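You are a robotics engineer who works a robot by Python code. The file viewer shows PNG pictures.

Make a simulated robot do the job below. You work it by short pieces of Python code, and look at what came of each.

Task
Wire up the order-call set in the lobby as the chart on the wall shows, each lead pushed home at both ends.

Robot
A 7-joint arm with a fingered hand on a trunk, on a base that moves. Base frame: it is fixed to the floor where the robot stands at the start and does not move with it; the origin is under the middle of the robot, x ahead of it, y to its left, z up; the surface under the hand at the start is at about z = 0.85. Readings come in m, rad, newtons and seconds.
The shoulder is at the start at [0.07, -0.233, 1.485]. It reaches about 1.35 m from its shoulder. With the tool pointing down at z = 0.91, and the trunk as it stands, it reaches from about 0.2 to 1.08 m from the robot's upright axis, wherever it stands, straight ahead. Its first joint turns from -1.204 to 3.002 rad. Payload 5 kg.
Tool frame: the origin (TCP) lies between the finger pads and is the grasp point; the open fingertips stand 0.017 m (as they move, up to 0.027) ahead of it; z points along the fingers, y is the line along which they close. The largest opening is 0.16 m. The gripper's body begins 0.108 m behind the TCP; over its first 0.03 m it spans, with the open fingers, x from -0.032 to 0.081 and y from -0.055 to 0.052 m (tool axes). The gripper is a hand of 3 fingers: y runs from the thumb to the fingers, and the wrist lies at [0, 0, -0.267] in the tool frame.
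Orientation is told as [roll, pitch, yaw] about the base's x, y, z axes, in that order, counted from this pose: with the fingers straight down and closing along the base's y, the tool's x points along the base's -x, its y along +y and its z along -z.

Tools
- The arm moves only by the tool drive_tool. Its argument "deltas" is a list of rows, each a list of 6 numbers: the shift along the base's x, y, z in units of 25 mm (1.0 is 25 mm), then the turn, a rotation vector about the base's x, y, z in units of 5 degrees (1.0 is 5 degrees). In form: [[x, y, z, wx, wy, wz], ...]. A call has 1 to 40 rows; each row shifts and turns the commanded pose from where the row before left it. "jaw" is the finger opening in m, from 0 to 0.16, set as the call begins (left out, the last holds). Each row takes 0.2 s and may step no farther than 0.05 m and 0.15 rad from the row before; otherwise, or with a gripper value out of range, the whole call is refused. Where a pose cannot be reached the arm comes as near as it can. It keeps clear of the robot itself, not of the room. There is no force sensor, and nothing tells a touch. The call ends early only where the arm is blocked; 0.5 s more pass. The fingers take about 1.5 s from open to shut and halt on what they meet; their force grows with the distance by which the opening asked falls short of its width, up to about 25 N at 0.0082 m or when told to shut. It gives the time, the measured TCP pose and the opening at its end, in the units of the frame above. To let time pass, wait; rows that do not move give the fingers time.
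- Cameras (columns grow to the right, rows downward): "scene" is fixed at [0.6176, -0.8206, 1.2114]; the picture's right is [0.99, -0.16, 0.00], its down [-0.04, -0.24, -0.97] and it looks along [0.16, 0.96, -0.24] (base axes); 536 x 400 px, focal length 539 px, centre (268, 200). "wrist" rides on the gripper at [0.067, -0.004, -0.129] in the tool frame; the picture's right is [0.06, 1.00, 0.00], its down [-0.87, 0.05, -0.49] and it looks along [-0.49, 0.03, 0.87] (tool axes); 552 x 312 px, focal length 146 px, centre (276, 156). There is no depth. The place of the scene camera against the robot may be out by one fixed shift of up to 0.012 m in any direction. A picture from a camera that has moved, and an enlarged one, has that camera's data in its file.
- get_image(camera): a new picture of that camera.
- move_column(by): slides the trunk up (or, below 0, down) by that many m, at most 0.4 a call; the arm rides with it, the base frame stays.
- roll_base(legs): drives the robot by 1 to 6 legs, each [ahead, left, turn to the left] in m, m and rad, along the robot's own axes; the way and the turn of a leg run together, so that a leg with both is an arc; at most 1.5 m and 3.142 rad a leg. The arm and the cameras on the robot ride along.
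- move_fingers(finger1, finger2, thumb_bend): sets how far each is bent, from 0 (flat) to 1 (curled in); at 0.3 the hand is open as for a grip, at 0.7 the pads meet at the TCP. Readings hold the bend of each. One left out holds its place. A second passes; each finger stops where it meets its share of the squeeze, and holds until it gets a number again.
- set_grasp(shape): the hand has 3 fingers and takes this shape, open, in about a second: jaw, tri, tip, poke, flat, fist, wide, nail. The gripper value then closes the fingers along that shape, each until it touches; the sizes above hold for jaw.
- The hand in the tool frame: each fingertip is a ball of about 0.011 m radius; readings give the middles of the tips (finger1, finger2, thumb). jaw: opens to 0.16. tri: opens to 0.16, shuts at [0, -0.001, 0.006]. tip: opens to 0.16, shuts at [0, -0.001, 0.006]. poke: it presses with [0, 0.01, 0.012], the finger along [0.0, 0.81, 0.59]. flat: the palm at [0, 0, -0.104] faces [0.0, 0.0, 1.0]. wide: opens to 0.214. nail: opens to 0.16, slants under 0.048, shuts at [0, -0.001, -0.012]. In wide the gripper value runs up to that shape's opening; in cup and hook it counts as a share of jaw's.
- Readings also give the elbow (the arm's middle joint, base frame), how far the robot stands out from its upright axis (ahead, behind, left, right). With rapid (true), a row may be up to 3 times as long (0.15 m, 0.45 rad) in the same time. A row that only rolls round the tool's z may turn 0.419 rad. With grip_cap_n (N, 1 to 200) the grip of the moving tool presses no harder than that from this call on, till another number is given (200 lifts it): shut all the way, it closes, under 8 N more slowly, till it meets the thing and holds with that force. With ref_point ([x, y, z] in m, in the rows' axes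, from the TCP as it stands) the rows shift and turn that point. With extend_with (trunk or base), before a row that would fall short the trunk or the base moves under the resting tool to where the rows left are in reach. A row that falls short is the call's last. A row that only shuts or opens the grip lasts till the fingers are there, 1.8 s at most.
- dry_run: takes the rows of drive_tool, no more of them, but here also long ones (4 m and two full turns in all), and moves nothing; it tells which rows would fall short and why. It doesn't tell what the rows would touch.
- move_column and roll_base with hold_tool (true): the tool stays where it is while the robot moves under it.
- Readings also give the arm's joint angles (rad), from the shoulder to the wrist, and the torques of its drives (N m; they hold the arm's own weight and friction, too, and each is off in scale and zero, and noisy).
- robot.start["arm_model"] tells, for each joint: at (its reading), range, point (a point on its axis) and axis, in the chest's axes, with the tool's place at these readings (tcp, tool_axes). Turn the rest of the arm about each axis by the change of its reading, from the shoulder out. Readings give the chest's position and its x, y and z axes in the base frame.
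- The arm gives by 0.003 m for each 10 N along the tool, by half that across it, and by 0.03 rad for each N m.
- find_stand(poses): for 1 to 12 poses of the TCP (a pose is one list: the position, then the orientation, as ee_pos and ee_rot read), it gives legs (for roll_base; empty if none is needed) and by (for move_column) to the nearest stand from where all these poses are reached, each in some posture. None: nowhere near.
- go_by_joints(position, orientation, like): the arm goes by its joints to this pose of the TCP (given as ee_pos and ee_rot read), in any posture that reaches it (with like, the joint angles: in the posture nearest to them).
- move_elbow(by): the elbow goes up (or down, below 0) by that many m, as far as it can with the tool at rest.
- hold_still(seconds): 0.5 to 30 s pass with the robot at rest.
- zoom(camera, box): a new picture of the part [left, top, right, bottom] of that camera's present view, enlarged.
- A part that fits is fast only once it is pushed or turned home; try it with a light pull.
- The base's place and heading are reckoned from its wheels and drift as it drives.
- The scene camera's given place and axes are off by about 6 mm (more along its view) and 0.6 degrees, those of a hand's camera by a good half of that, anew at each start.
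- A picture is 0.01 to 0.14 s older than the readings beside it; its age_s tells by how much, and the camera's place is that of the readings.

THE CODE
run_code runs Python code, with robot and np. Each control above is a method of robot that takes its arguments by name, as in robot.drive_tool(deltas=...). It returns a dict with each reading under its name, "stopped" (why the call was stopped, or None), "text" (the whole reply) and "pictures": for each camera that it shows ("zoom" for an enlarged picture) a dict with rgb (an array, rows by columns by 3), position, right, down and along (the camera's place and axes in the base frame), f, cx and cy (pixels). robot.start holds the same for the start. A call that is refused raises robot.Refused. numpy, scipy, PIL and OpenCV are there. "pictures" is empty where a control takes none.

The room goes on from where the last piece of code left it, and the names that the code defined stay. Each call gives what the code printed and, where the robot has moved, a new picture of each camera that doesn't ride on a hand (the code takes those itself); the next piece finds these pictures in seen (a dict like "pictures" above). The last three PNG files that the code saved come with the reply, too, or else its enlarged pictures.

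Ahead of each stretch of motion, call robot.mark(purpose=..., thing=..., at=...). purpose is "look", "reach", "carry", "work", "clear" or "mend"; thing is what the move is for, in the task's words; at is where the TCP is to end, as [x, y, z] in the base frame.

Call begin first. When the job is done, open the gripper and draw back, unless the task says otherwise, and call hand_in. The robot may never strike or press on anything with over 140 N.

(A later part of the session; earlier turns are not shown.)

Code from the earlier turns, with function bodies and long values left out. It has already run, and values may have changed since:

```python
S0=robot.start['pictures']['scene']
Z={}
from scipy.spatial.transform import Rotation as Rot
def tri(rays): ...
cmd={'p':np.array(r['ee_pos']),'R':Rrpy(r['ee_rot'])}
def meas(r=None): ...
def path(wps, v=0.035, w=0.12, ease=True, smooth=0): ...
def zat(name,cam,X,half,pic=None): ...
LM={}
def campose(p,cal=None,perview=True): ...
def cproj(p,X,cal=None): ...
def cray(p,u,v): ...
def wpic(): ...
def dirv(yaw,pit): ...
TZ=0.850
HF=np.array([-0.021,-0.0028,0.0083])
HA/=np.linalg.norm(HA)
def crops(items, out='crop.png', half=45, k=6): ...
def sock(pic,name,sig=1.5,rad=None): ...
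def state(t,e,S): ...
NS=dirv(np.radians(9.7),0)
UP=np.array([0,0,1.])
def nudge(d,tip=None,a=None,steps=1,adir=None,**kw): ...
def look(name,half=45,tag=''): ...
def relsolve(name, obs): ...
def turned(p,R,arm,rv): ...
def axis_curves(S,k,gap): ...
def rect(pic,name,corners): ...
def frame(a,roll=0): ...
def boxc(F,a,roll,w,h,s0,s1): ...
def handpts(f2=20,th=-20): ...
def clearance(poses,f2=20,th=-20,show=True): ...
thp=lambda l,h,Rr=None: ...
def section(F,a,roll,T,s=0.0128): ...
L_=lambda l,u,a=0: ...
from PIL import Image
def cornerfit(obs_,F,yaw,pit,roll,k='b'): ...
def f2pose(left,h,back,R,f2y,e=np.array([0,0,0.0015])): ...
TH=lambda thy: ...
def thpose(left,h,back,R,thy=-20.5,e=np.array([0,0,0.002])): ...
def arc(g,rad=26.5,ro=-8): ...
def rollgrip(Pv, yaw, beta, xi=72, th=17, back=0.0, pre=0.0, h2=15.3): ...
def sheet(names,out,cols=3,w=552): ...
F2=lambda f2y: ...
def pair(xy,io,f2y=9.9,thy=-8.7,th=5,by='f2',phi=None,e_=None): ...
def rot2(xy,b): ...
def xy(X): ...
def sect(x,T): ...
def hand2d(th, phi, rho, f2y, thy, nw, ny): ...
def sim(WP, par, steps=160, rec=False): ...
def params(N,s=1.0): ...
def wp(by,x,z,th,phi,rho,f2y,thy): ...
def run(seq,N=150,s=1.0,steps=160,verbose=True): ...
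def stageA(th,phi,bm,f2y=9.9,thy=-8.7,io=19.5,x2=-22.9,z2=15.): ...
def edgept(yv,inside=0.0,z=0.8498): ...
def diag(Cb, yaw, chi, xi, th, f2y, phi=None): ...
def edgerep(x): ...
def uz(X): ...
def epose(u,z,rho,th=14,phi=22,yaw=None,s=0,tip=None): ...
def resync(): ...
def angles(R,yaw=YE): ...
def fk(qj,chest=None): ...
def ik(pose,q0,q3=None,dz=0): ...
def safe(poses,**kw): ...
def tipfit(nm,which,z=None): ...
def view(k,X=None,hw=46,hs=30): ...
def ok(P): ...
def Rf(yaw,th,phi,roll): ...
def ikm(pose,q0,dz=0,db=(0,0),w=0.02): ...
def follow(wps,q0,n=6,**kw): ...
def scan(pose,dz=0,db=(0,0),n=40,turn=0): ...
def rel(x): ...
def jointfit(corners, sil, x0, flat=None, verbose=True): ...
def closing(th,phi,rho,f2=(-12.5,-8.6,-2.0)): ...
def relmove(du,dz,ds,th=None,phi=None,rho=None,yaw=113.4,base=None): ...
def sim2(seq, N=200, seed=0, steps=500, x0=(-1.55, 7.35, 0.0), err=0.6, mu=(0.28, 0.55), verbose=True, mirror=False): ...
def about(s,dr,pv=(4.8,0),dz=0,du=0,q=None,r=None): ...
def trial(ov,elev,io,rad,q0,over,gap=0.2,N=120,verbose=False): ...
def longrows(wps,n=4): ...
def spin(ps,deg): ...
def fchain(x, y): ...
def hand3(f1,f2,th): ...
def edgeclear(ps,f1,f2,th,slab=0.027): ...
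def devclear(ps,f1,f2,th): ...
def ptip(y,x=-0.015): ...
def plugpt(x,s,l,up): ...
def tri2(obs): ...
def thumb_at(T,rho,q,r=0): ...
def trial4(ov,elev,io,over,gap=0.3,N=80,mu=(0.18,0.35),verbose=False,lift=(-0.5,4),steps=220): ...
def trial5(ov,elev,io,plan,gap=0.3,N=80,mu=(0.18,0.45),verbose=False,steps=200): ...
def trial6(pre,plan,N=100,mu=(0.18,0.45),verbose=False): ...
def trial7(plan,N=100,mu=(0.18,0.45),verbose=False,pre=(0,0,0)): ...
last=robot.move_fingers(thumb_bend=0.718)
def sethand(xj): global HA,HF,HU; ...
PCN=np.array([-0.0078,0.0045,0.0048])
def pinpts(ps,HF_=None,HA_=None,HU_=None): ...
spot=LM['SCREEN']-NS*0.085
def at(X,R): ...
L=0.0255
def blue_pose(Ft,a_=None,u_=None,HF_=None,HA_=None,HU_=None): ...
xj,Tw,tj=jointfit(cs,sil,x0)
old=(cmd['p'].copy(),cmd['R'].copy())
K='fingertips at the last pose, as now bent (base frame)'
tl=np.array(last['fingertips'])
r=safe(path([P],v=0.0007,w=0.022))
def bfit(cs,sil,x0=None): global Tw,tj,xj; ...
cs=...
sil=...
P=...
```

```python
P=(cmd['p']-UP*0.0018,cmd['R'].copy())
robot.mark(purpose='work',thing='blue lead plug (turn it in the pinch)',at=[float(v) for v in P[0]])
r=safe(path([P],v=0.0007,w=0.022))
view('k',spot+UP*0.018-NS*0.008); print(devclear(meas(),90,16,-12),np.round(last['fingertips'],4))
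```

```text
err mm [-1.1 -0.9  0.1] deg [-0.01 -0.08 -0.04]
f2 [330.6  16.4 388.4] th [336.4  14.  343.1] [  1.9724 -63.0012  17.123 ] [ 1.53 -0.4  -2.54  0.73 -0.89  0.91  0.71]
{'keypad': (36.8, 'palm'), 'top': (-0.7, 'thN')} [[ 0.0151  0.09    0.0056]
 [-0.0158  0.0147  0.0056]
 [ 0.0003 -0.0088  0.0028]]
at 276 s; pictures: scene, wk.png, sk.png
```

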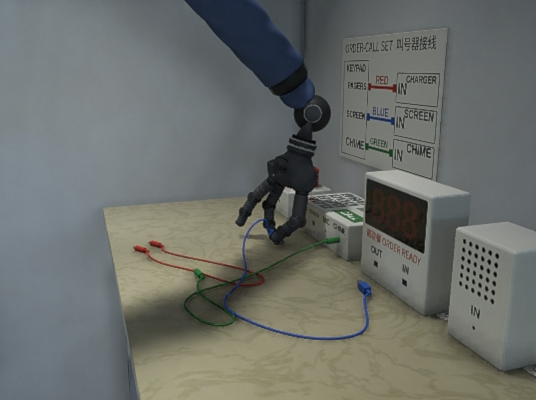

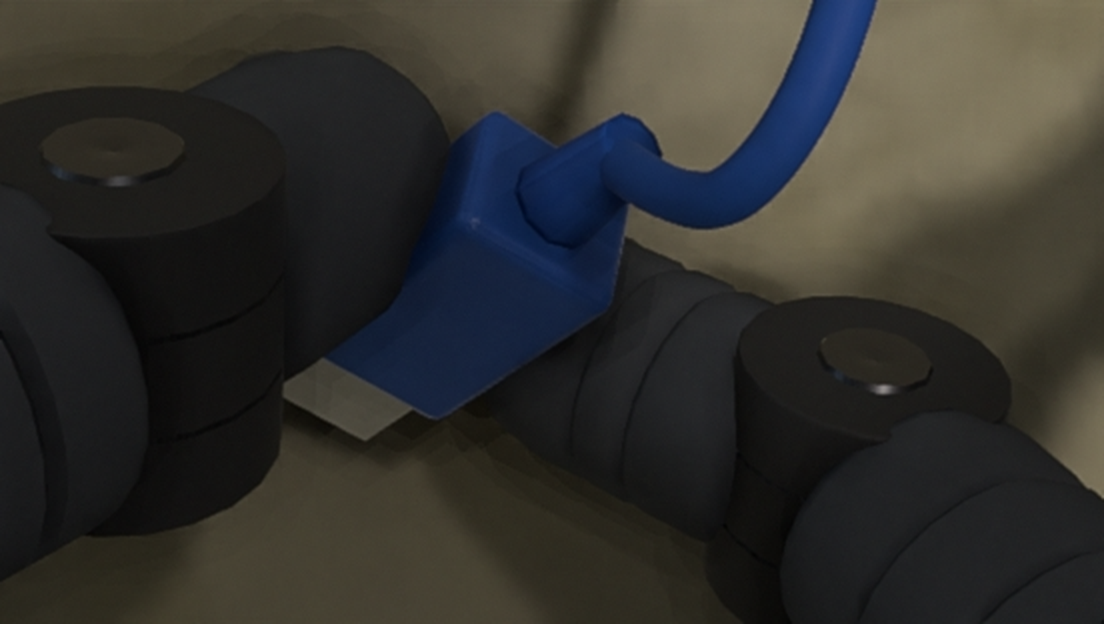

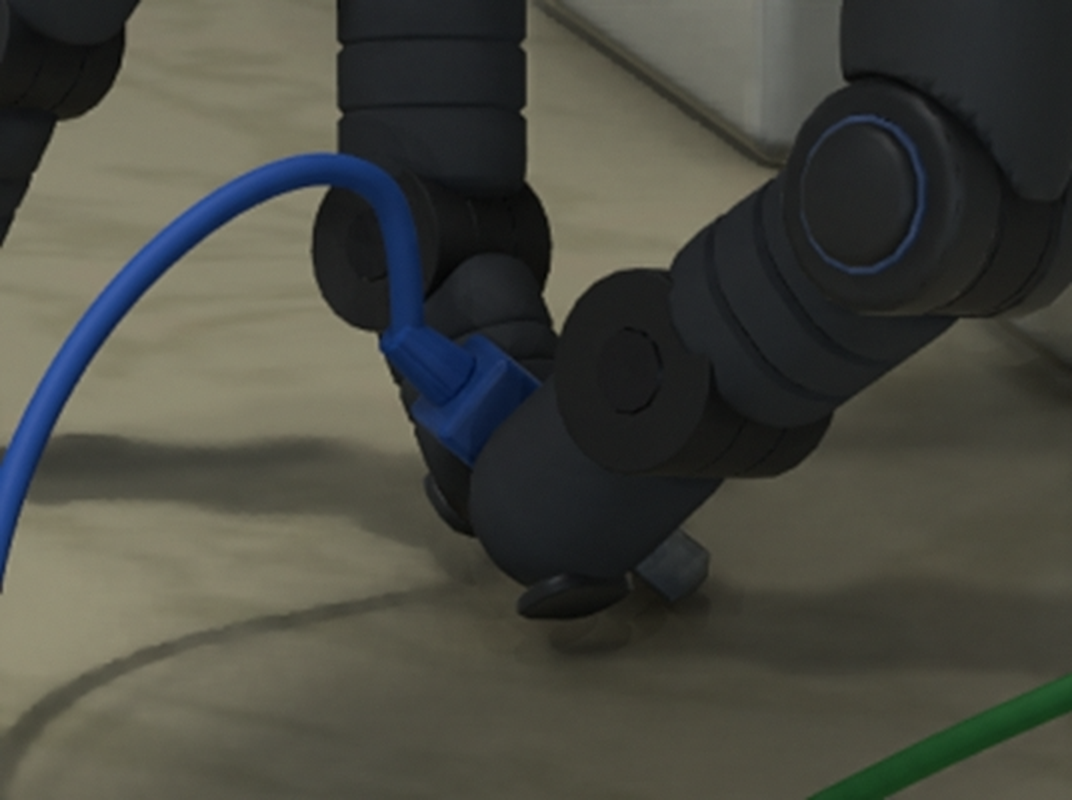

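```python
cs=[('wk',L,-1,1,496,112),('wk',L,1,1,467,222),('wk',L,1,-1,610,309),('wk',0,1,-1,436,419),('wk',0,1,1,322,356),
    ('sk',L,1,1,507,362),('sk',L,-1,1,447,441),('sk',L,-1,-1,411,405),('sk',L,1,-1,475,334)]
sil=[('wk',2,410,75),('wk',2,447,145),('sk',2,469,503),('sk',2,492,558),('sk',2,480,455),('sk',1,420,445),('sk',1,445,490)]
bfit(cs,sil); print(last['bend'],last['finger_gap'])
for d in (0.0135,0.005):
    P=blue_pose(LM['SCREEN']-NS*d); print(d,angles(P[1],9.7),[ (f1,devclear(P,f1,16,-12)) for f1 in (50,27,20)])
```

```text
plug [343.3   9.8 371. ] [  4.8 -43.   87.5] hand shift [0.5 0.3 1.1] tips [[-14.9, 13.7, 4.8], [-0.4, -10.4, 4.1]] rms 0.99
f2 uz [334.   17.6 383.2] left/up/behind [ -0.7 -11.5  12.9]
th uz [332.   18.  355.2] left/up/behind [-1.4 16.7 12.8]
chi 150 gap -2.3 | xi 118 gap -1.1 | iota 88.6 | th_eff 25.8
  s 0 [[348.0, 14.2], [339.3, 4.9], [338.5, 5.4]] (BL,BR,TR)
  s 0.0128 [[338.7, 22.9], [330.0, 13.6], [329.2, 14.1]] (BL,BR,TR)
  s 0.0255 [[329.4, 31.6], [320.7, 22.3], [319.9, 22.7]] (BL,BR,TR)
[[1.0, -1.0], [-1.0, 2.0], [2.0, -1.0], [9.0, 4.0], [-10.0, -4.0], [2.0, 0.0], [-4.0, -2.0], [1.0, 4.0], [2.0, -1.0]]
pin corners z [-2.1, -1.7, 3.8, 4.2]
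HF [-19.3  -2.4   9.2] HA [-0.765 -0.475  0.435] HU [ 0.506 -0.861 -0.049]
[0.3, 0.68, 0.7] 0.0858
0.0135 [25.7668 31.8271  3.1215] [(50, {'keypad': (11.5, 'thN'), 'top': (-1.0, 'f1N')}), (27, {'keypad': (11.5, 'thN'), 'top': (3.2, 'f1N')}), (20, {'keypad': (11.5, 'thN'), 'top': (4.6, 'f1N')})]
0.005 [25.7668 31.8271  3.1215] [(50, {'keypad': (3.0, 'thN'), 'top': (-1.0, 'f1N')}), (27, {'keypad': (3.0, 'thN'), 'top': (3.2, 'f1N')}), (20, {'keypad': (3.0, 'thN'), 'top': (4.6, 'f1N')})]
at 276 s; pictures: none, as the robot has not moved
```

```python
cs=[c for c in cs if not(c[1]==0 and c[3]==1)]
bfit(cs,sil)
import cv2
def overlay(nm,out,xj,tipsW=None):
    im=np.ascontiguousarray(np.array(Image.fromarray(np.asarray(Z[nm]['rgb']).astype(np.uint8)).resize((Z[nm]['rgb'].shape[1]*2,Z[nm]['rgb'].shape[0]*2),Image.LANCZOS)))
    im=(255*(im/255.)**0.65).astype(np.uint8)
    sh=xj[6:9] if nm[0]=='w' else 0
    a=dirv(xj[3],xj[4]); n,u=frame(a,xj[5])
    for s0,s1,w,h in((0,L,0.00635,0.00735),(-0.0125,0,0.004,0.006)):
        C={(s,i,j):cproj(Z[nm],xj[:3]-a*s+n*i*w+u*j*h-sh) for s in(s0,s1) for i in(-1,1) for j in(-1,1)}
        for k1 in C:
            for k2 in C:
                if sum(x!=y for x,y in zip(k1,k2))==1: cv2.line(im,tuple(np.round(C[k1]).astype(int).tolist()),tuple(np.round(C[k2]).astype(int).tolist()),(255,255,0),1,cv2.LINE_AA)
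    p,R=meas(); tl=np.array(last['fingertips'])
    for T,rad in zip(p+tl[1:]@R.T+xj[6:9],(0.0105,0.0116)):
        o,_=campose(Z[nm]); D=T-sh-o; D/=np.linalg.norm(D); e1=np.cross(D,UP); e1/=np.linalg.norm(e1); e2=np.cross(D,e1)
        P=np.array([cproj(Z[nm],T-sh+rad*(np.cos(t)*e1+np.sin(t)*e2)) for t in np.linspace(0,6.29,60)])
        cv2.polylines(im,[np.round(P).astype(np.int32)],False,(255,0,0),1,cv2.LINE_AA)
    Image.fromarray(im).save(out)
overlay('wk','a.png',xj); overlay('sk','b.png',xj)
```

```text
plug [343.1  10.  370. ] [  3.1 -43.   86.2] hand shift [0.5 0.1 0.6] tips [[-15.0, 13.8, 4.5], [-0.3, -10.3, 3.7]] rms 0.64
f2 uz [334.   17.5 383.2] left/up/behind [ -0.8 -12.2  12.8]
th uz [332.  18. 355.] left/up/behind [-1.6 16.1 12.3]
chi 146 gap -1.9 | xi 119 gap -1.7 | iota 88.4 | th_eff 25.7
  s 0 [[347.9, 14.2], [339.2, 5.0], [338.2, 5.7]] (BL,BR,TR)
  s 0.0128 [[338.6, 23.0], [329.9, 13.7], [328.9, 14.4]] (BL,BR,TR)
  s 0.0255 [[329.4, 31.6], [320.7, 22.3], [319.7, 23.1]] (BL,BR,TR)
[[1.0, -3.0], [-1.0, 1.0], [-0.0, 0.0], [2.0, 2.0], [2.0, -1.0], [-4.0, -3.0], [1.0, 5.0], [3.0, -1.0]]
pin corners z [-2.0, -1.4, 3.9, 4.4]
HF [-18.6  -3.    8.6] HA [-0.753 -0.494  0.434] HU [ 0.522 -0.851 -0.061]
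at 276 s; pictures: a.png, b.png
```

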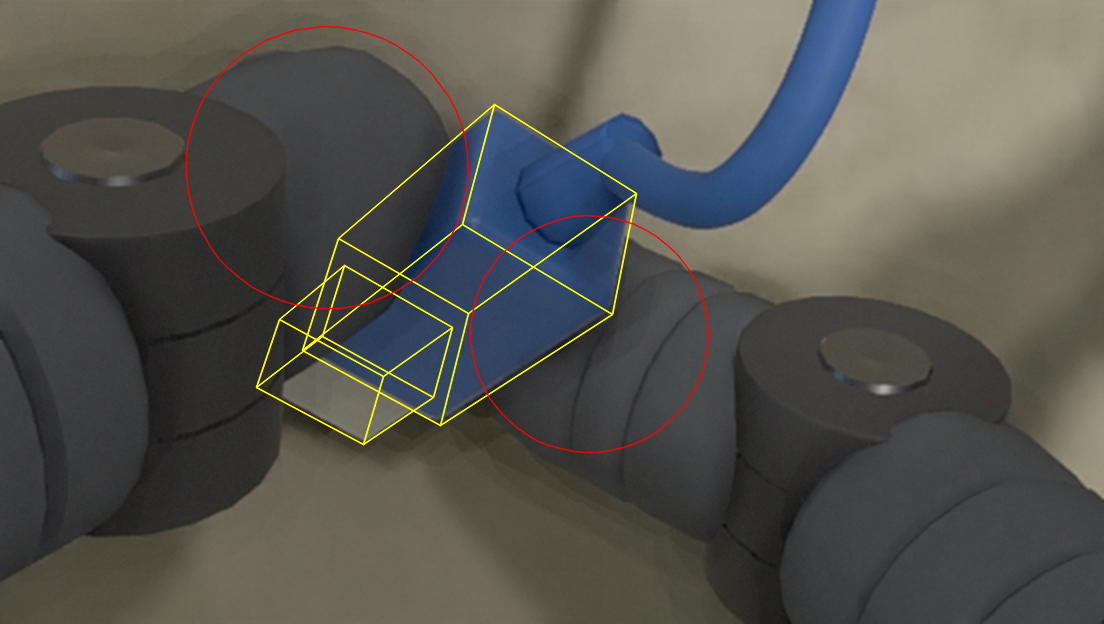

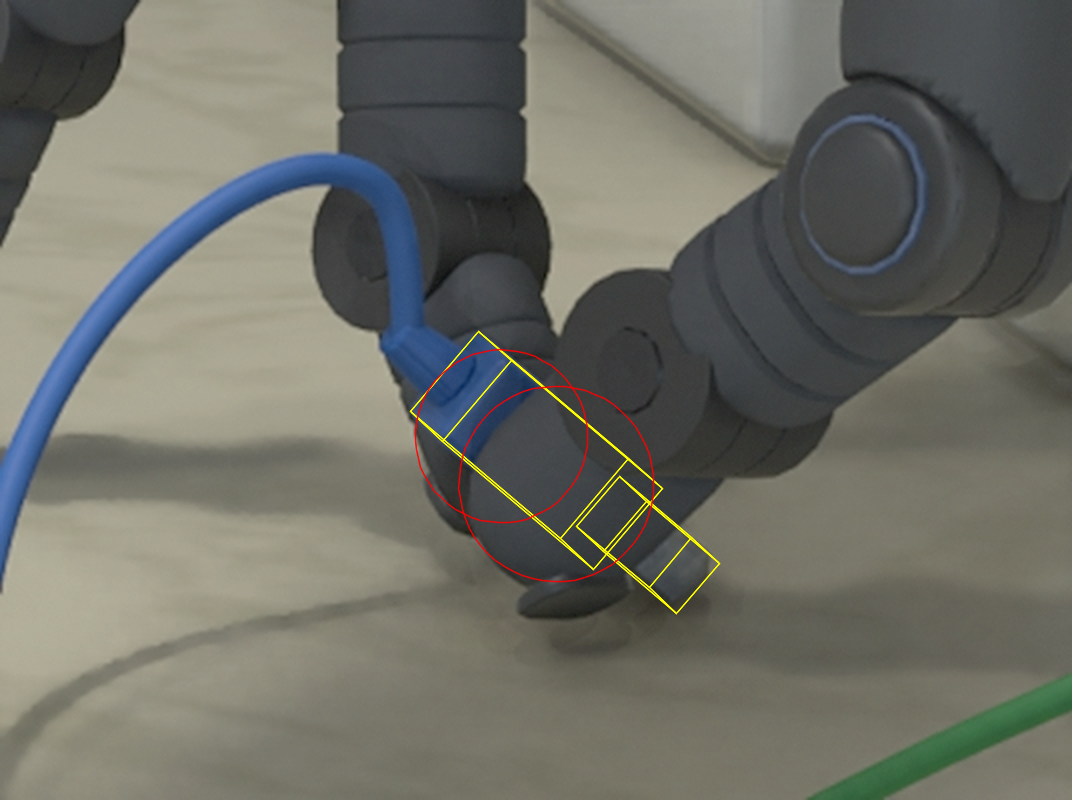

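```python
P0=(cmd['p']+UP*0.012,cmd['R'].copy())
P1=blue_pose(LM['SCREEN']-NS*0.045+UP*0.024)
print(angles(P1[1],9.7),devclear(P1,90,15,-10))
Xa=P0[0]+P0[1]@PCN; Xb=P1[0]+P1[1]@PCN; rv=Rot.from_matrix(P1[1]@P0[1].T).as_rotvec()
wps=[P0]+[at(Xa+(Xb-Xa)*np.array([f,f,min(1,f*1.4)]),Rot.from_rotvec(rv*f).as_matrix()@P0[1]) for f in (0.25,0.5,0.75,1)]
PP=path(wps,v=0.006,w=0.06,smooth=1); print(len(PP),[devclear(q,90,15,-10)['top'][0] for q in PP[::2]])
robot.mark(purpose='carry',thing='blue lead plug to keypad SCREEN',at=[float(v) for v in P1[0]])
r=safe(PP)
p,R=meas(); view('l',p+R@PCN,hw=60,hs=45); print(np.round(last['fingertips'],4))
```

```text
[25.7437 33.232   3.8685] {'top': (17.8, 'f1N')}
17 [1.3, 10.2, 17.8, 24.6, 30.9, 32.4, 28.6, 21.5, 17.8]
err mm [ 0.7 -0.1 -0.6] deg [-0.19 -0.19  0.2 ]
f2 [367.2  55.6 394.3] th [377.1  58.6 349.7] [  3.4378 -58.0381 -25.9297] [ 1.59 -0.11 -2.15  1.38 -0.84 -0.31  0.77]
[[ 0.0151  0.09    0.0056]
 [-0.0158  0.0147  0.0056]
 [-0.0002 -0.0085  0.0048]]
at 280 s; pictures: scene, wl.png, sl.png
```

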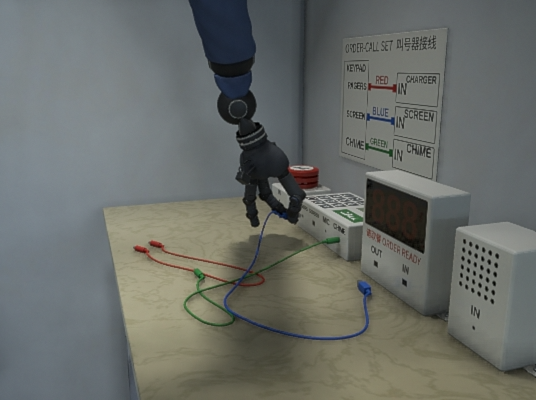

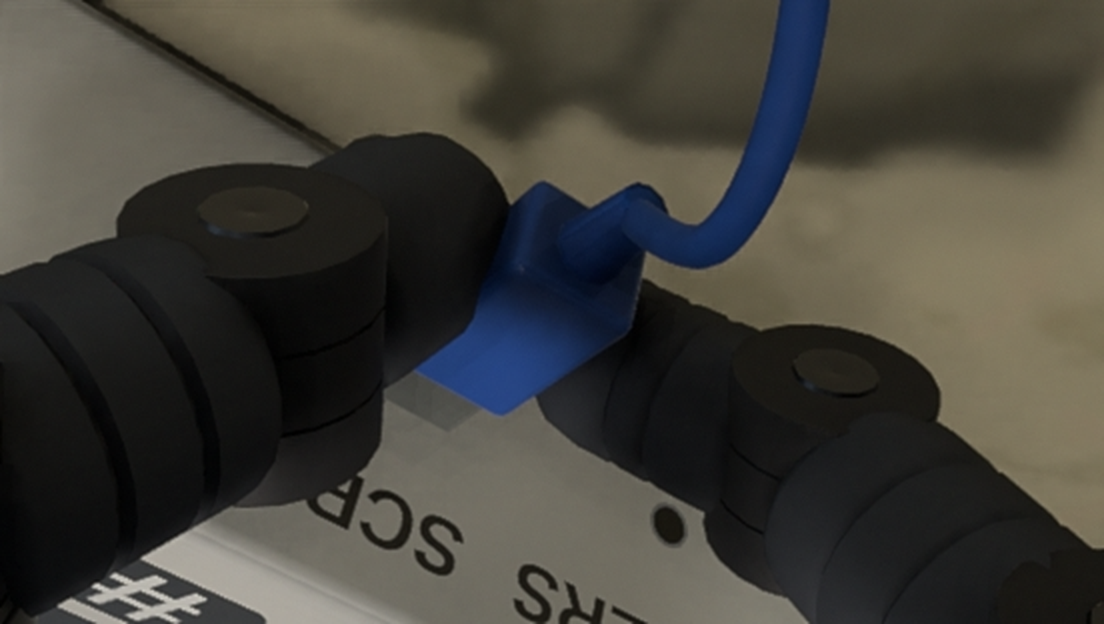

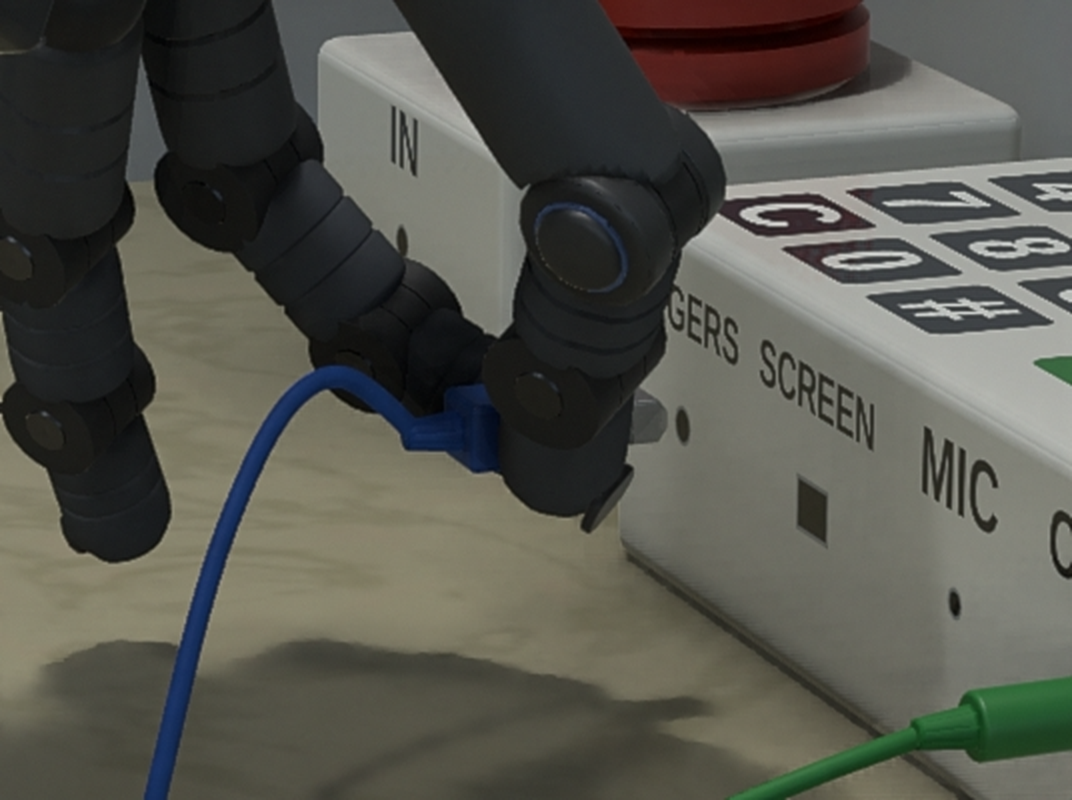

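```python
p,R=meas()
def curve3(wpts,spts,wn,sn):
    # for each scene point, the nearest wrist ray along the wrist polyline
    wp=np.array(wpts,float); dense=np.concatenate([np.linspace(wp[i],wp[i+1],20) for i in range(len(wp)-1)]); out=[]
    for s in spts:
        rs=cray(sn,*s); best=min(((tri([rs,cray(wn,*w)]),w) for w in dense),key=lambda t:np.sum(np.abs(t[0][1])))
        out.append(best[0][0]); print(np.round(R.T@(best[0][0]-p)*1000,1),np.round(best[1]),np.round(np.sum(np.abs(best[0][1]))*1000,2))
    return np.array(out)
C=curve3([(640,208),(665,238),(700,248),(735,220),(775,150),(795,80),(805,0)],[(408,430),(375,395),(335,375),(295,400),(255,465)],'wl','sl')
Ct=(C-p)@R
for y in (60,45,35,27,22):
    nm,Pp,rad=hand3(y,15,-9); idx=[i for i,k in enumerate(nm) if k.startswith('f1')]
    print(y,np.round(min(np.linalg.norm(Pp[i]-c)-rad[i]-0.002 for i in idx for c in Ct)*1000,1))
```

```text
[ 6.7 16.9 -5.2] [665. 238.] 0.45
[ 12.3  15.  -16.8] [665. 238.] 0.71
[ 16.2  17.6 -24.3] [707. 242.] 0.03
[ 23.9  21.6 -24.4] [769. 161.] 0.04
[ 36.6  23.8 -19.7] [805.   0.] 1.24
60 32.8
45 18.9
35 10.4
27 4.5
22 1.2
at 280 s; pictures: none, as the robot has not moved
```

```python
robot.mark(purpose='carry',thing='blue lead plug to keypad SCREEN',at=[float(v) for v in cmd['p']])
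last=robot.move_fingers(finger1=0.62); print(last['stopped'],np.round(last['fingertips'],4),last['bend'])
p,R=meas(); view('m',p+R@(HF-HA*0.008),hw=36,hs=22)
```

```text
None [[ 0.0149  0.0434  0.0124]
 [-0.015   0.0181  0.0061]
 [ 0.0001 -0.0061  0.0049]] [0.52, 0.66, 0.7]
f2 [367.1  55.6 394.3] th [377.   58.6 349.7] [  3.4378 -58.0381 -25.9297] [ 1.59 -0.11 -2.15  1.38 -0.84 -0.31  0.77]
at 281 s; pictures: scene, wm.png, sm.png
```

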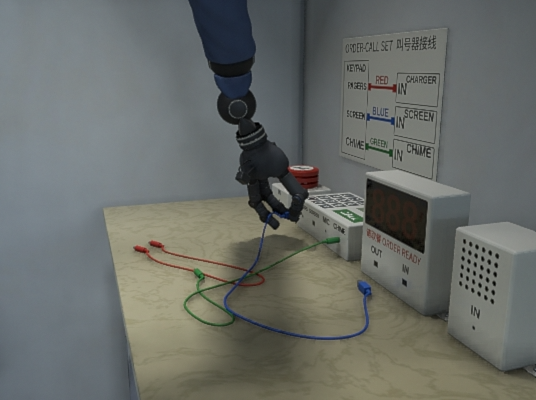

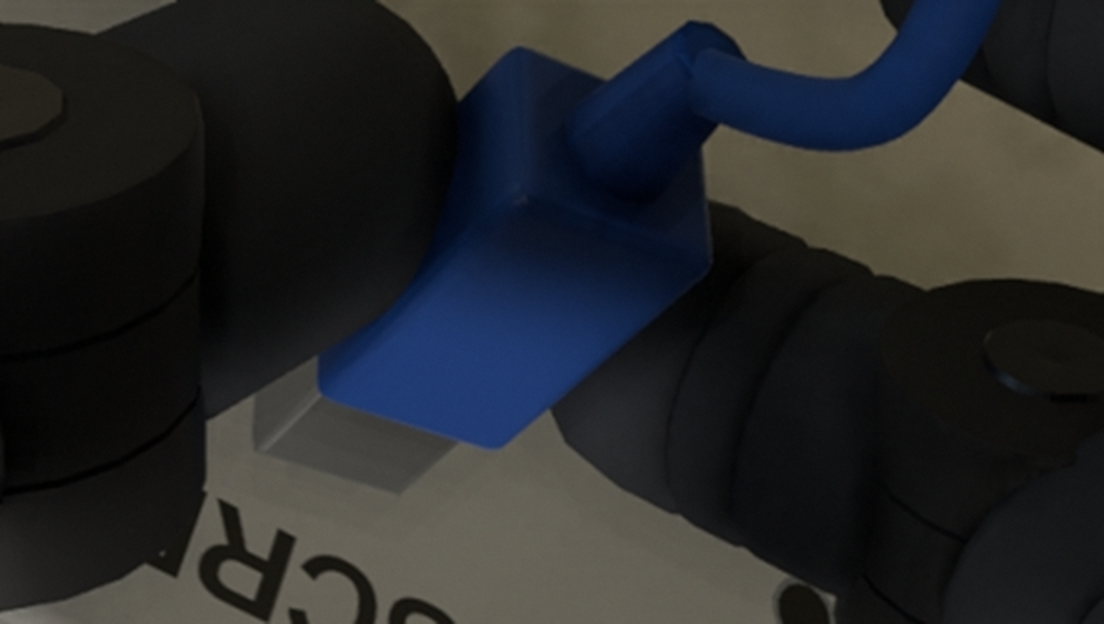

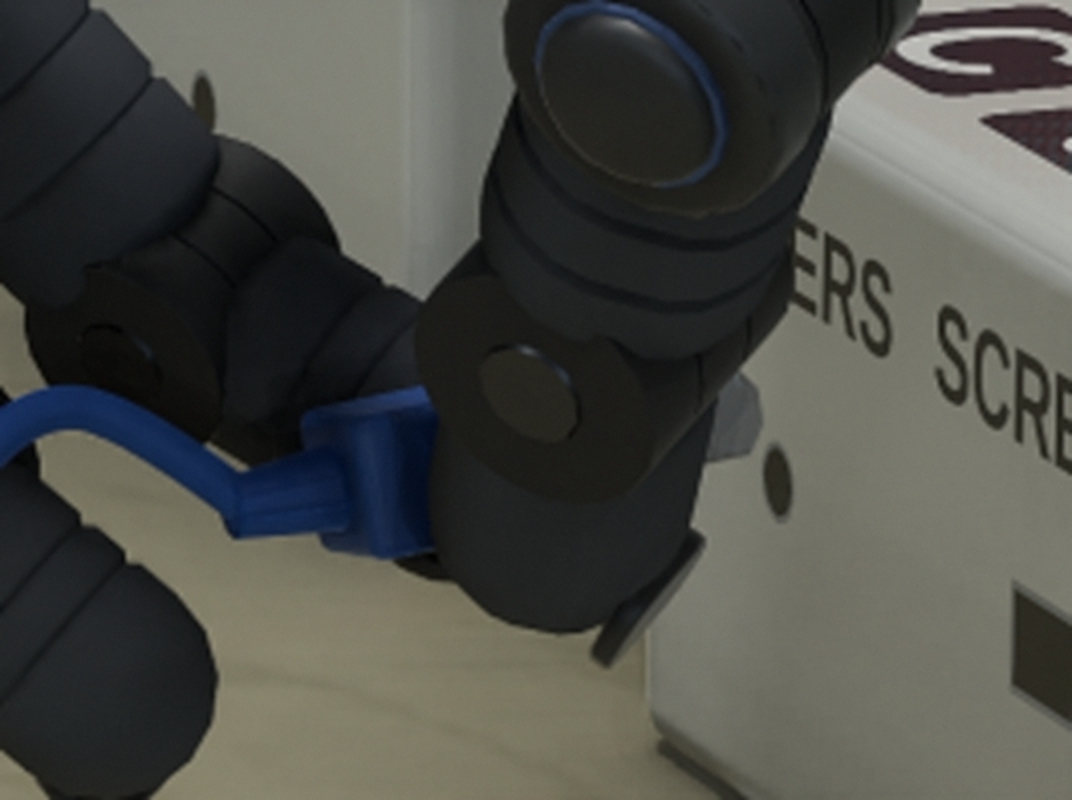

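```python
g=robot.get_image(camera='wrist'); print([k for k in g if k!='pictures']); print(g['text'][:700])
r=robot.dry_run(deltas=[[0]*6]); T=np.array(r[K]); print(np.round((T-cmd['p'])@cmd['R']*1000,1))
cs=[('wm',L,-1,1,519,47),('wm',L,1,1,521,200),('wm',L,1,-1,711,268),('wm',0,1,-1,498,450),('wm',0,1,1,319,391),
    ('sm',L,1,1,365,425),('sm',L,-1,1,382,558),('sm',L,-1,-1,322,545),('sm',L,1,-1,302,413)]
sil=[('wm',2,420,35),('wm',2,456,115),('wm',1,568,445),('wm',1,630,492),('sm',2,430,500),('sm',2,470,595),('sm',2,560,632),('sm',1,440,580)]
bfit(cs,sil); overlay('wm','a.png',xj); overlay('sm','b.png',xj)
```

```text
['stopped', 'text', 'taken']
taken
[[ 14.6  31.7   8.4]
 [-15.2  12.4   4.3]
 [ -0.4 -15.3   0. ]]
plug [382.4  61.2 373.6] [11.7  4.9 79. ] hand shift [ 0.7 -0.   0.5] tips [[-15.8, 11.9, 7.6], [-0.4, -14.3, 1.9]] rms 1.38
f2 uz [372.9  56.4 388.1] left/up/behind [ -1.1 -15.3   9.3]
th uz [372.   60.3 357.4] left/up/behind [-3.1 15.6 11. ]
chi 133 gap 0.4 | xi 112 gap -2.8 | iota 86.4 | th_eff 21.1
  s 0 [[381.6, 66.0], [382.8, 53.6], [383.1, 56.4]] (BL,BR,TR)
  s 0.0128 [[368.9, 64.9], [370.0, 52.5], [370.3, 55.3]] (BL,BR,TR)
  s 0.0255 [[356.2, 63.9], [357.4, 51.4], [357.7, 54.2]] (BL,BR,TR)
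[[1.0, -3.0], [-4.0, 0.0], [1.0, 5.0], [1.0, -0.0], [-0.0, 2.0], [-4.0, -1.0], [-1.0, 1.0], [1.0, 3.0], [1.0, 2.0]]
pin corners z [57.0, 59.3, 64.9, 67.2]
HF [-17.1  -5.9   6.5] HA [-0.8  -0.48  0.36] HU [ 0.426 -0.877 -0.221]
at 281 s; pictures: scene, a.png, b.png
```

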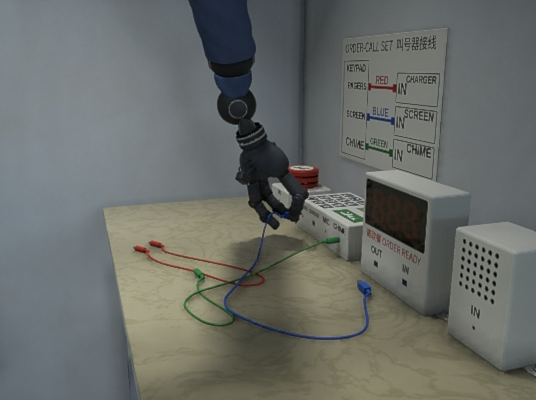

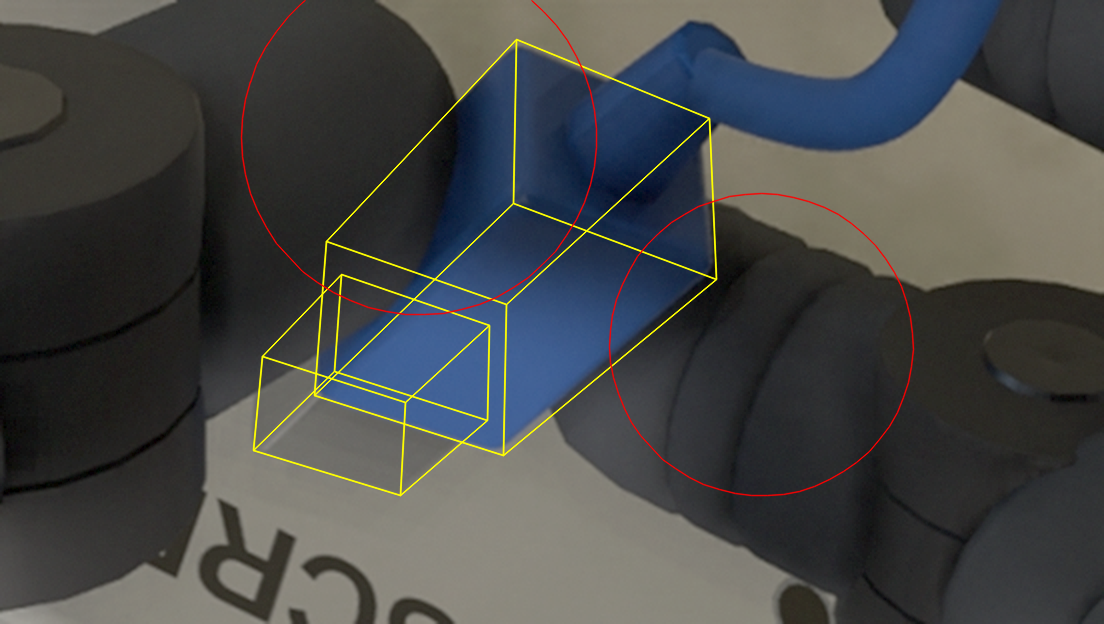

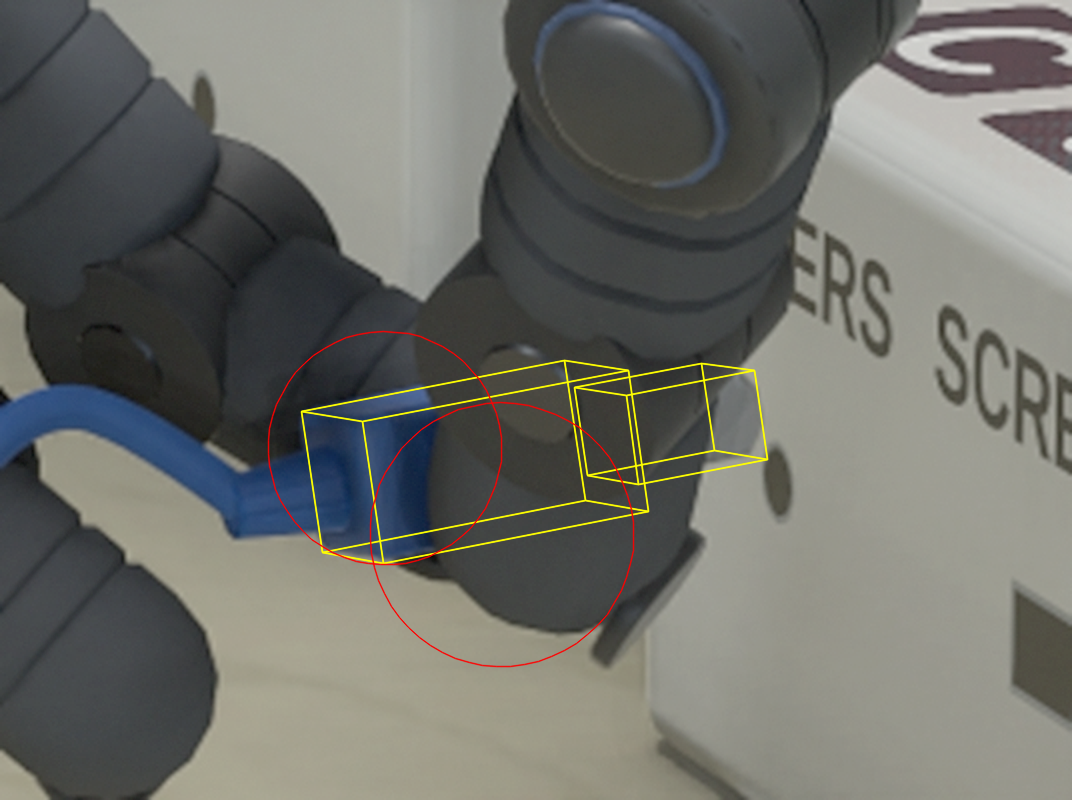

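```python
def retips():
    acc=[]
    for k in range(10):
        o=(k-4.5)*0.0001; r=robot.dry_run(deltas=[[o/0.025]*3+[0,0,0]]); acc.append(np.array(r[K])-o)
    t=(np.mean(acc,0)-cmd['p'])@cmd['R']; last['fingertips']=t.tolist(); print('tips',np.round(t*1000,1).tolist()); return t
retips()
p,R=meas(); view('n',p+R@(HF-HA*0.008),hw=36,hs=22)
print([float(np.abs(np.asarray(Z[a]['rgb']).astype(float)-np.asarray(Z[b]['rgb'])).mean()) for a,b in(('wm','wn'),('sm','sn'))])
bfit(cs,sil)
for d in (0.0175,0.005,0.002):
    P=blue_pose(LM['SCREEN']-NS*d); print(d,angles(P[1],9.7),devclear(P,31.7,12.4,-15))
```

```text
tips [[14.6, 31.7, 8.9], [-15.5, 12.7, 4.6], [-0.4, -15.3, 0.6]]
f2 [367.1  55.6 394.3] th [377.   58.6 349.7] [  3.4378 -58.0381 -25.9297] [ 1.59 -0.11 -2.15  1.38 -0.84 -0.31  0.77]
[12.085872661959618, 7.044438743781095]
plug [382.1  61.3 372.8] [11.8  4.5 78.9] hand shift [ 1.4 -0.3 -0.1] tips [[-15.1, 11.8, 6.6], [0.5, -14.6, 0.3]] rms 0.94
f2 uz [372.7  56.6 387.1] left/up/behind [ -1.1 -15.1   9.2]
th uz [371.4  60.8 356.1] left/up/behind [-2.7 16.  11.4]
chi 134 gap 0.3 | xi 113 gap -2.2 | iota 87.0 | th_eff 21.5
  s 0 [[381.3, 66.1], [382.4, 53.7], [382.8, 56.5]] (BL,BR,TR)
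  s 0.0128 [[368.6, 65.1], [369.7, 52.7], [370.0, 55.5]] (BL,BR,TR)
  s 0.0255 [[355.9, 64.1], [357.0, 51.7], [357.4, 54.5]] (BL,BR,TR)
[[1.0, -4.0], [-4.0, 1.0], [3.0, 6.0], [2.0, 0.0], [-1.0, 2.0], [-3.0, -1.0], [-1.0, 2.0], [0.0, 4.0], [1.0, 2.0]]
pin corners z [57.0, 59.3, 64.8, 67.2]
HF [-16.5  -5.9   5.6] HA [-0.798 -0.478  0.366] HU [ 0.424 -0.878 -0.221]
0.0175 [21.499  30.8944 13.7594] {'keypad': (12.3, 'th2'), 'top': (6.3, 'f1N')}
0.005 [21.499  30.8944 13.7594] {'keypad': (-0.2, 'th2'), 'top': (6.3, 'f1N')}
0.002 [21.499  30.8944 13.7594] {'keypad': (-3.1, 'th2'), 'top': (6.3, 'f1N')}
at 281 s; pictures: scene, wn.png, sn.png
```

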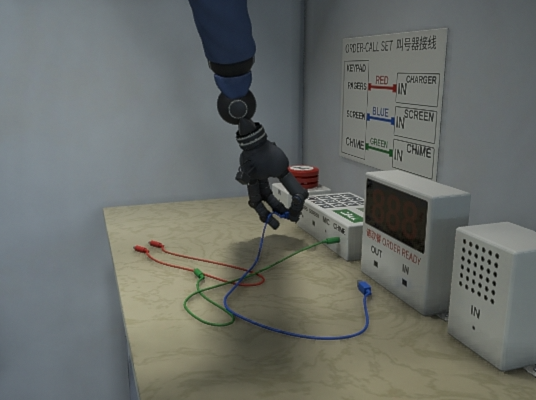

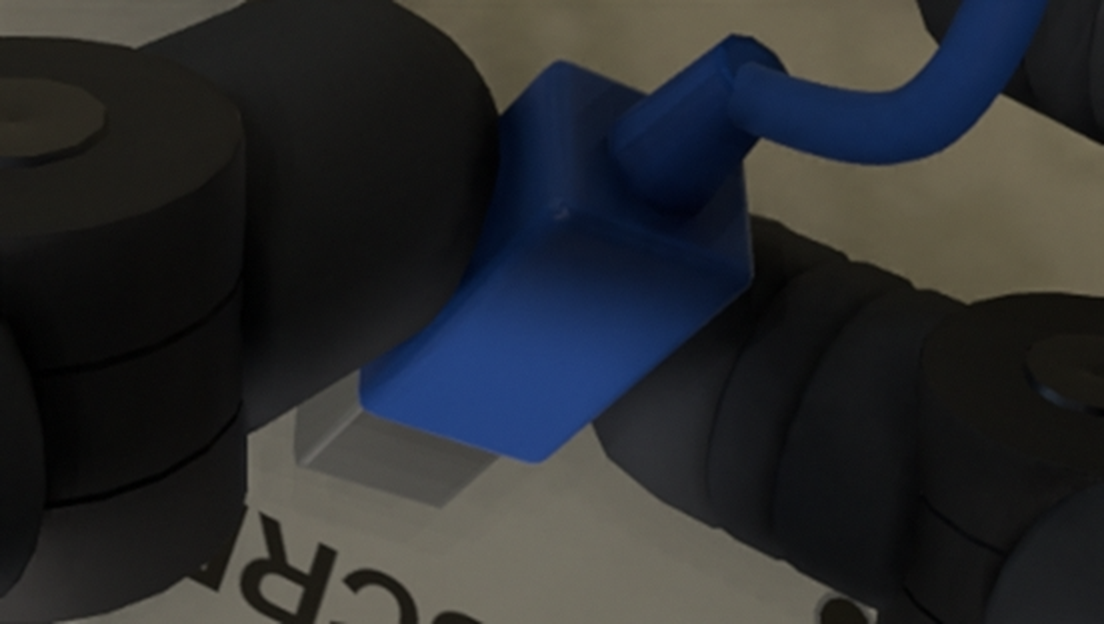

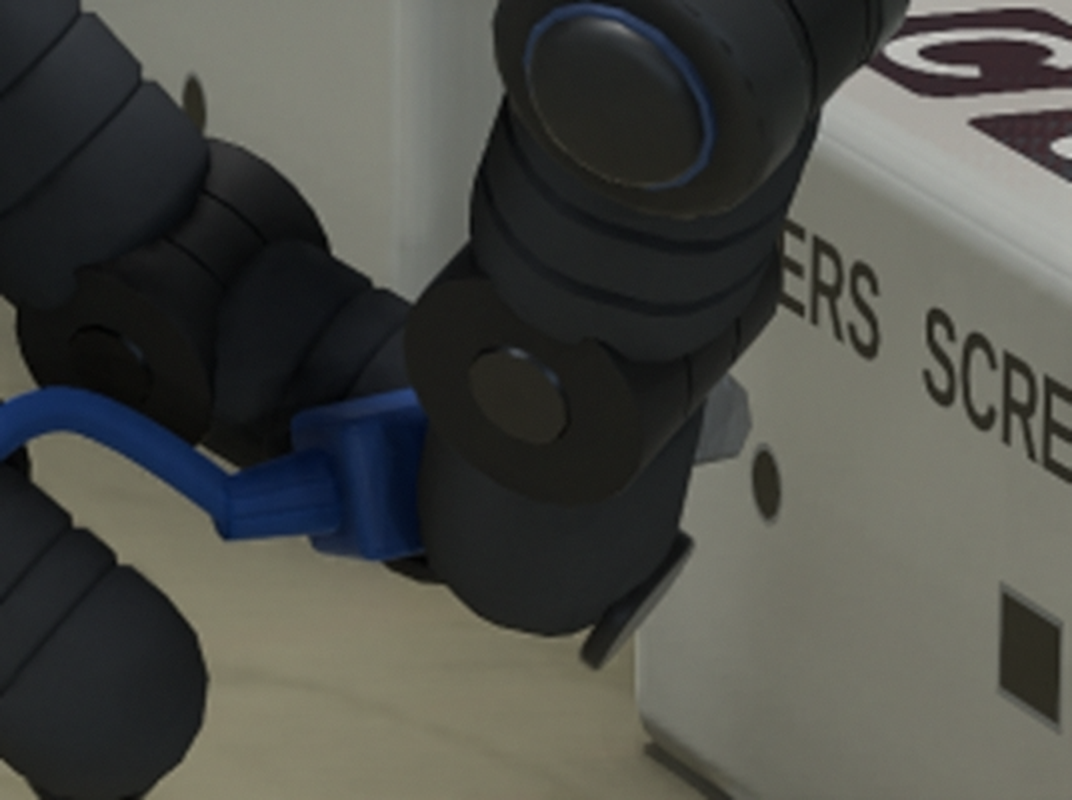

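```python
def avgzoom(name,cam,X,half,n=6,lo=None,hi=None):
    pic=S0 if cam=='scene' else wpic()
    acc=[]
    for k in range(n): acc.append(np.asarray(zat(name,cam,X,half,pic)['rgb']).astype(float))
    A=np.mean(acc,0); Z[name]=dict(Z[name]); Z[name]['rgb']=A
    lo=np.percentile(A,1) if lo is None else lo; hi=np.percentile(A,99.5) if hi is None else hi
    im=Image.fromarray(np.clip((A-lo)/(hi-lo)*255,0,255).astype(np.uint8)); im.resize((im.width*2,im.height*2),Image.LANCZOS).save(name+'.png')
p,R=meas(); Xp=p+R@(HF+HA*0.008)
avgzoom('wo','wrist',Xp,20,lo=50,hi=125); avgzoom('so','scene',Xp,12,lo=40,hi=150)
```

```text
at 281 s; pictures: wo.png, so.png
```

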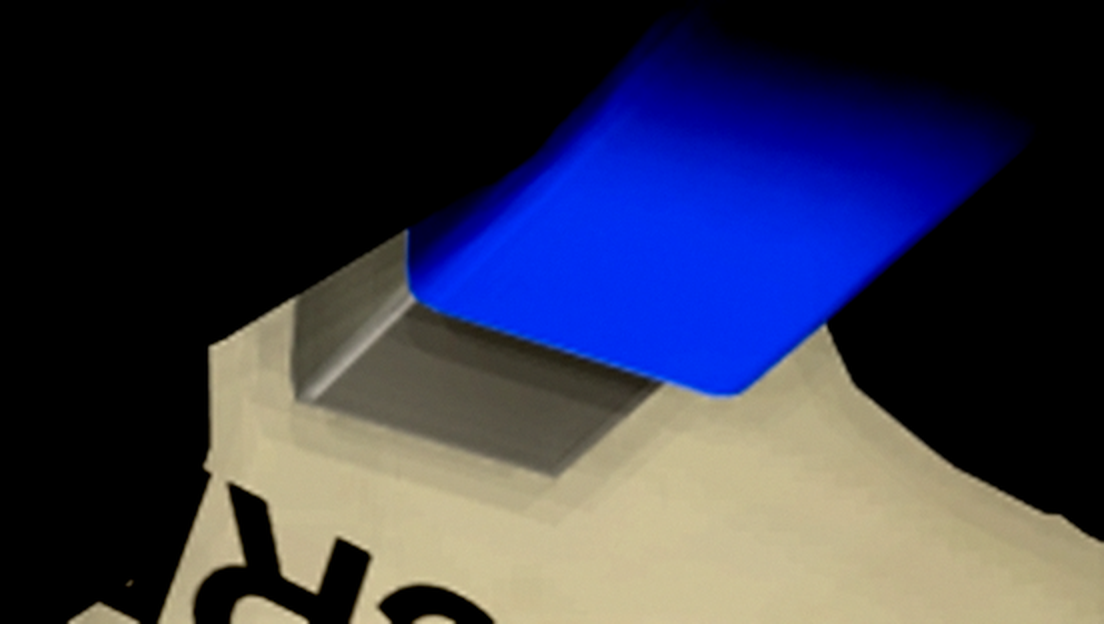

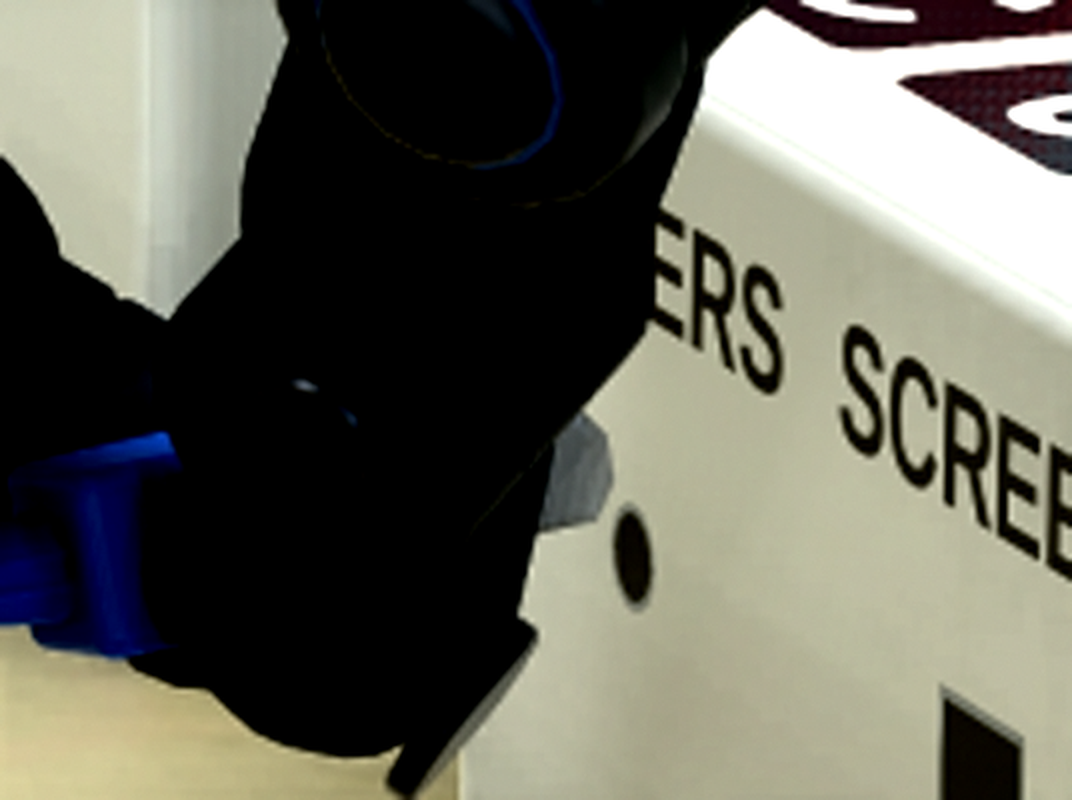

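```python
P1=blue_pose(LM['SCREEN']-NS*0.019)
Pm=blue_pose(LM['SCREEN']-NS*0.026+UP*0.003)
PP=path([Pm,P1],v=0.005,w=0.05,smooth=1); print(len(PP),[ (min(v[0] for v in devclear(q,31.7,12.5,-15).values())) for q in PP])
robot.mark(purpose='carry',thing='blue lead plug to keypad SCREEN',at=[float(v) for v in P1[0]])
r=safe(PP); print(np.round(last['fingertips'],4))
p,R=meas(); view('p',p+R@(HF+HA*0.002),hw=40,hs=22)
```

```text
10 [24.9, 23.1, 20.5, 17.9, 15.3, 12.8, 10.5, 8.3, 6.9, 6.3]
err mm [ 1.4 -1.1 -0.1] deg [ 0.03 -0.35  0.  ]
[[ 0.015   0.0271  0.0065]
 [-0.0151  0.0156  0.0061]
 [-0.0001 -0.0095  0.0029]]
f2 [395.6  35.  398. ] th [404.   28.7 353.5] [ 12.8207 -64.0791 -22.389 ] [ 1.51 -0.04 -2.1   1.29 -0.69 -0.2   0.68]
at 284 s; pictures: scene, wp.png, sp.png
```

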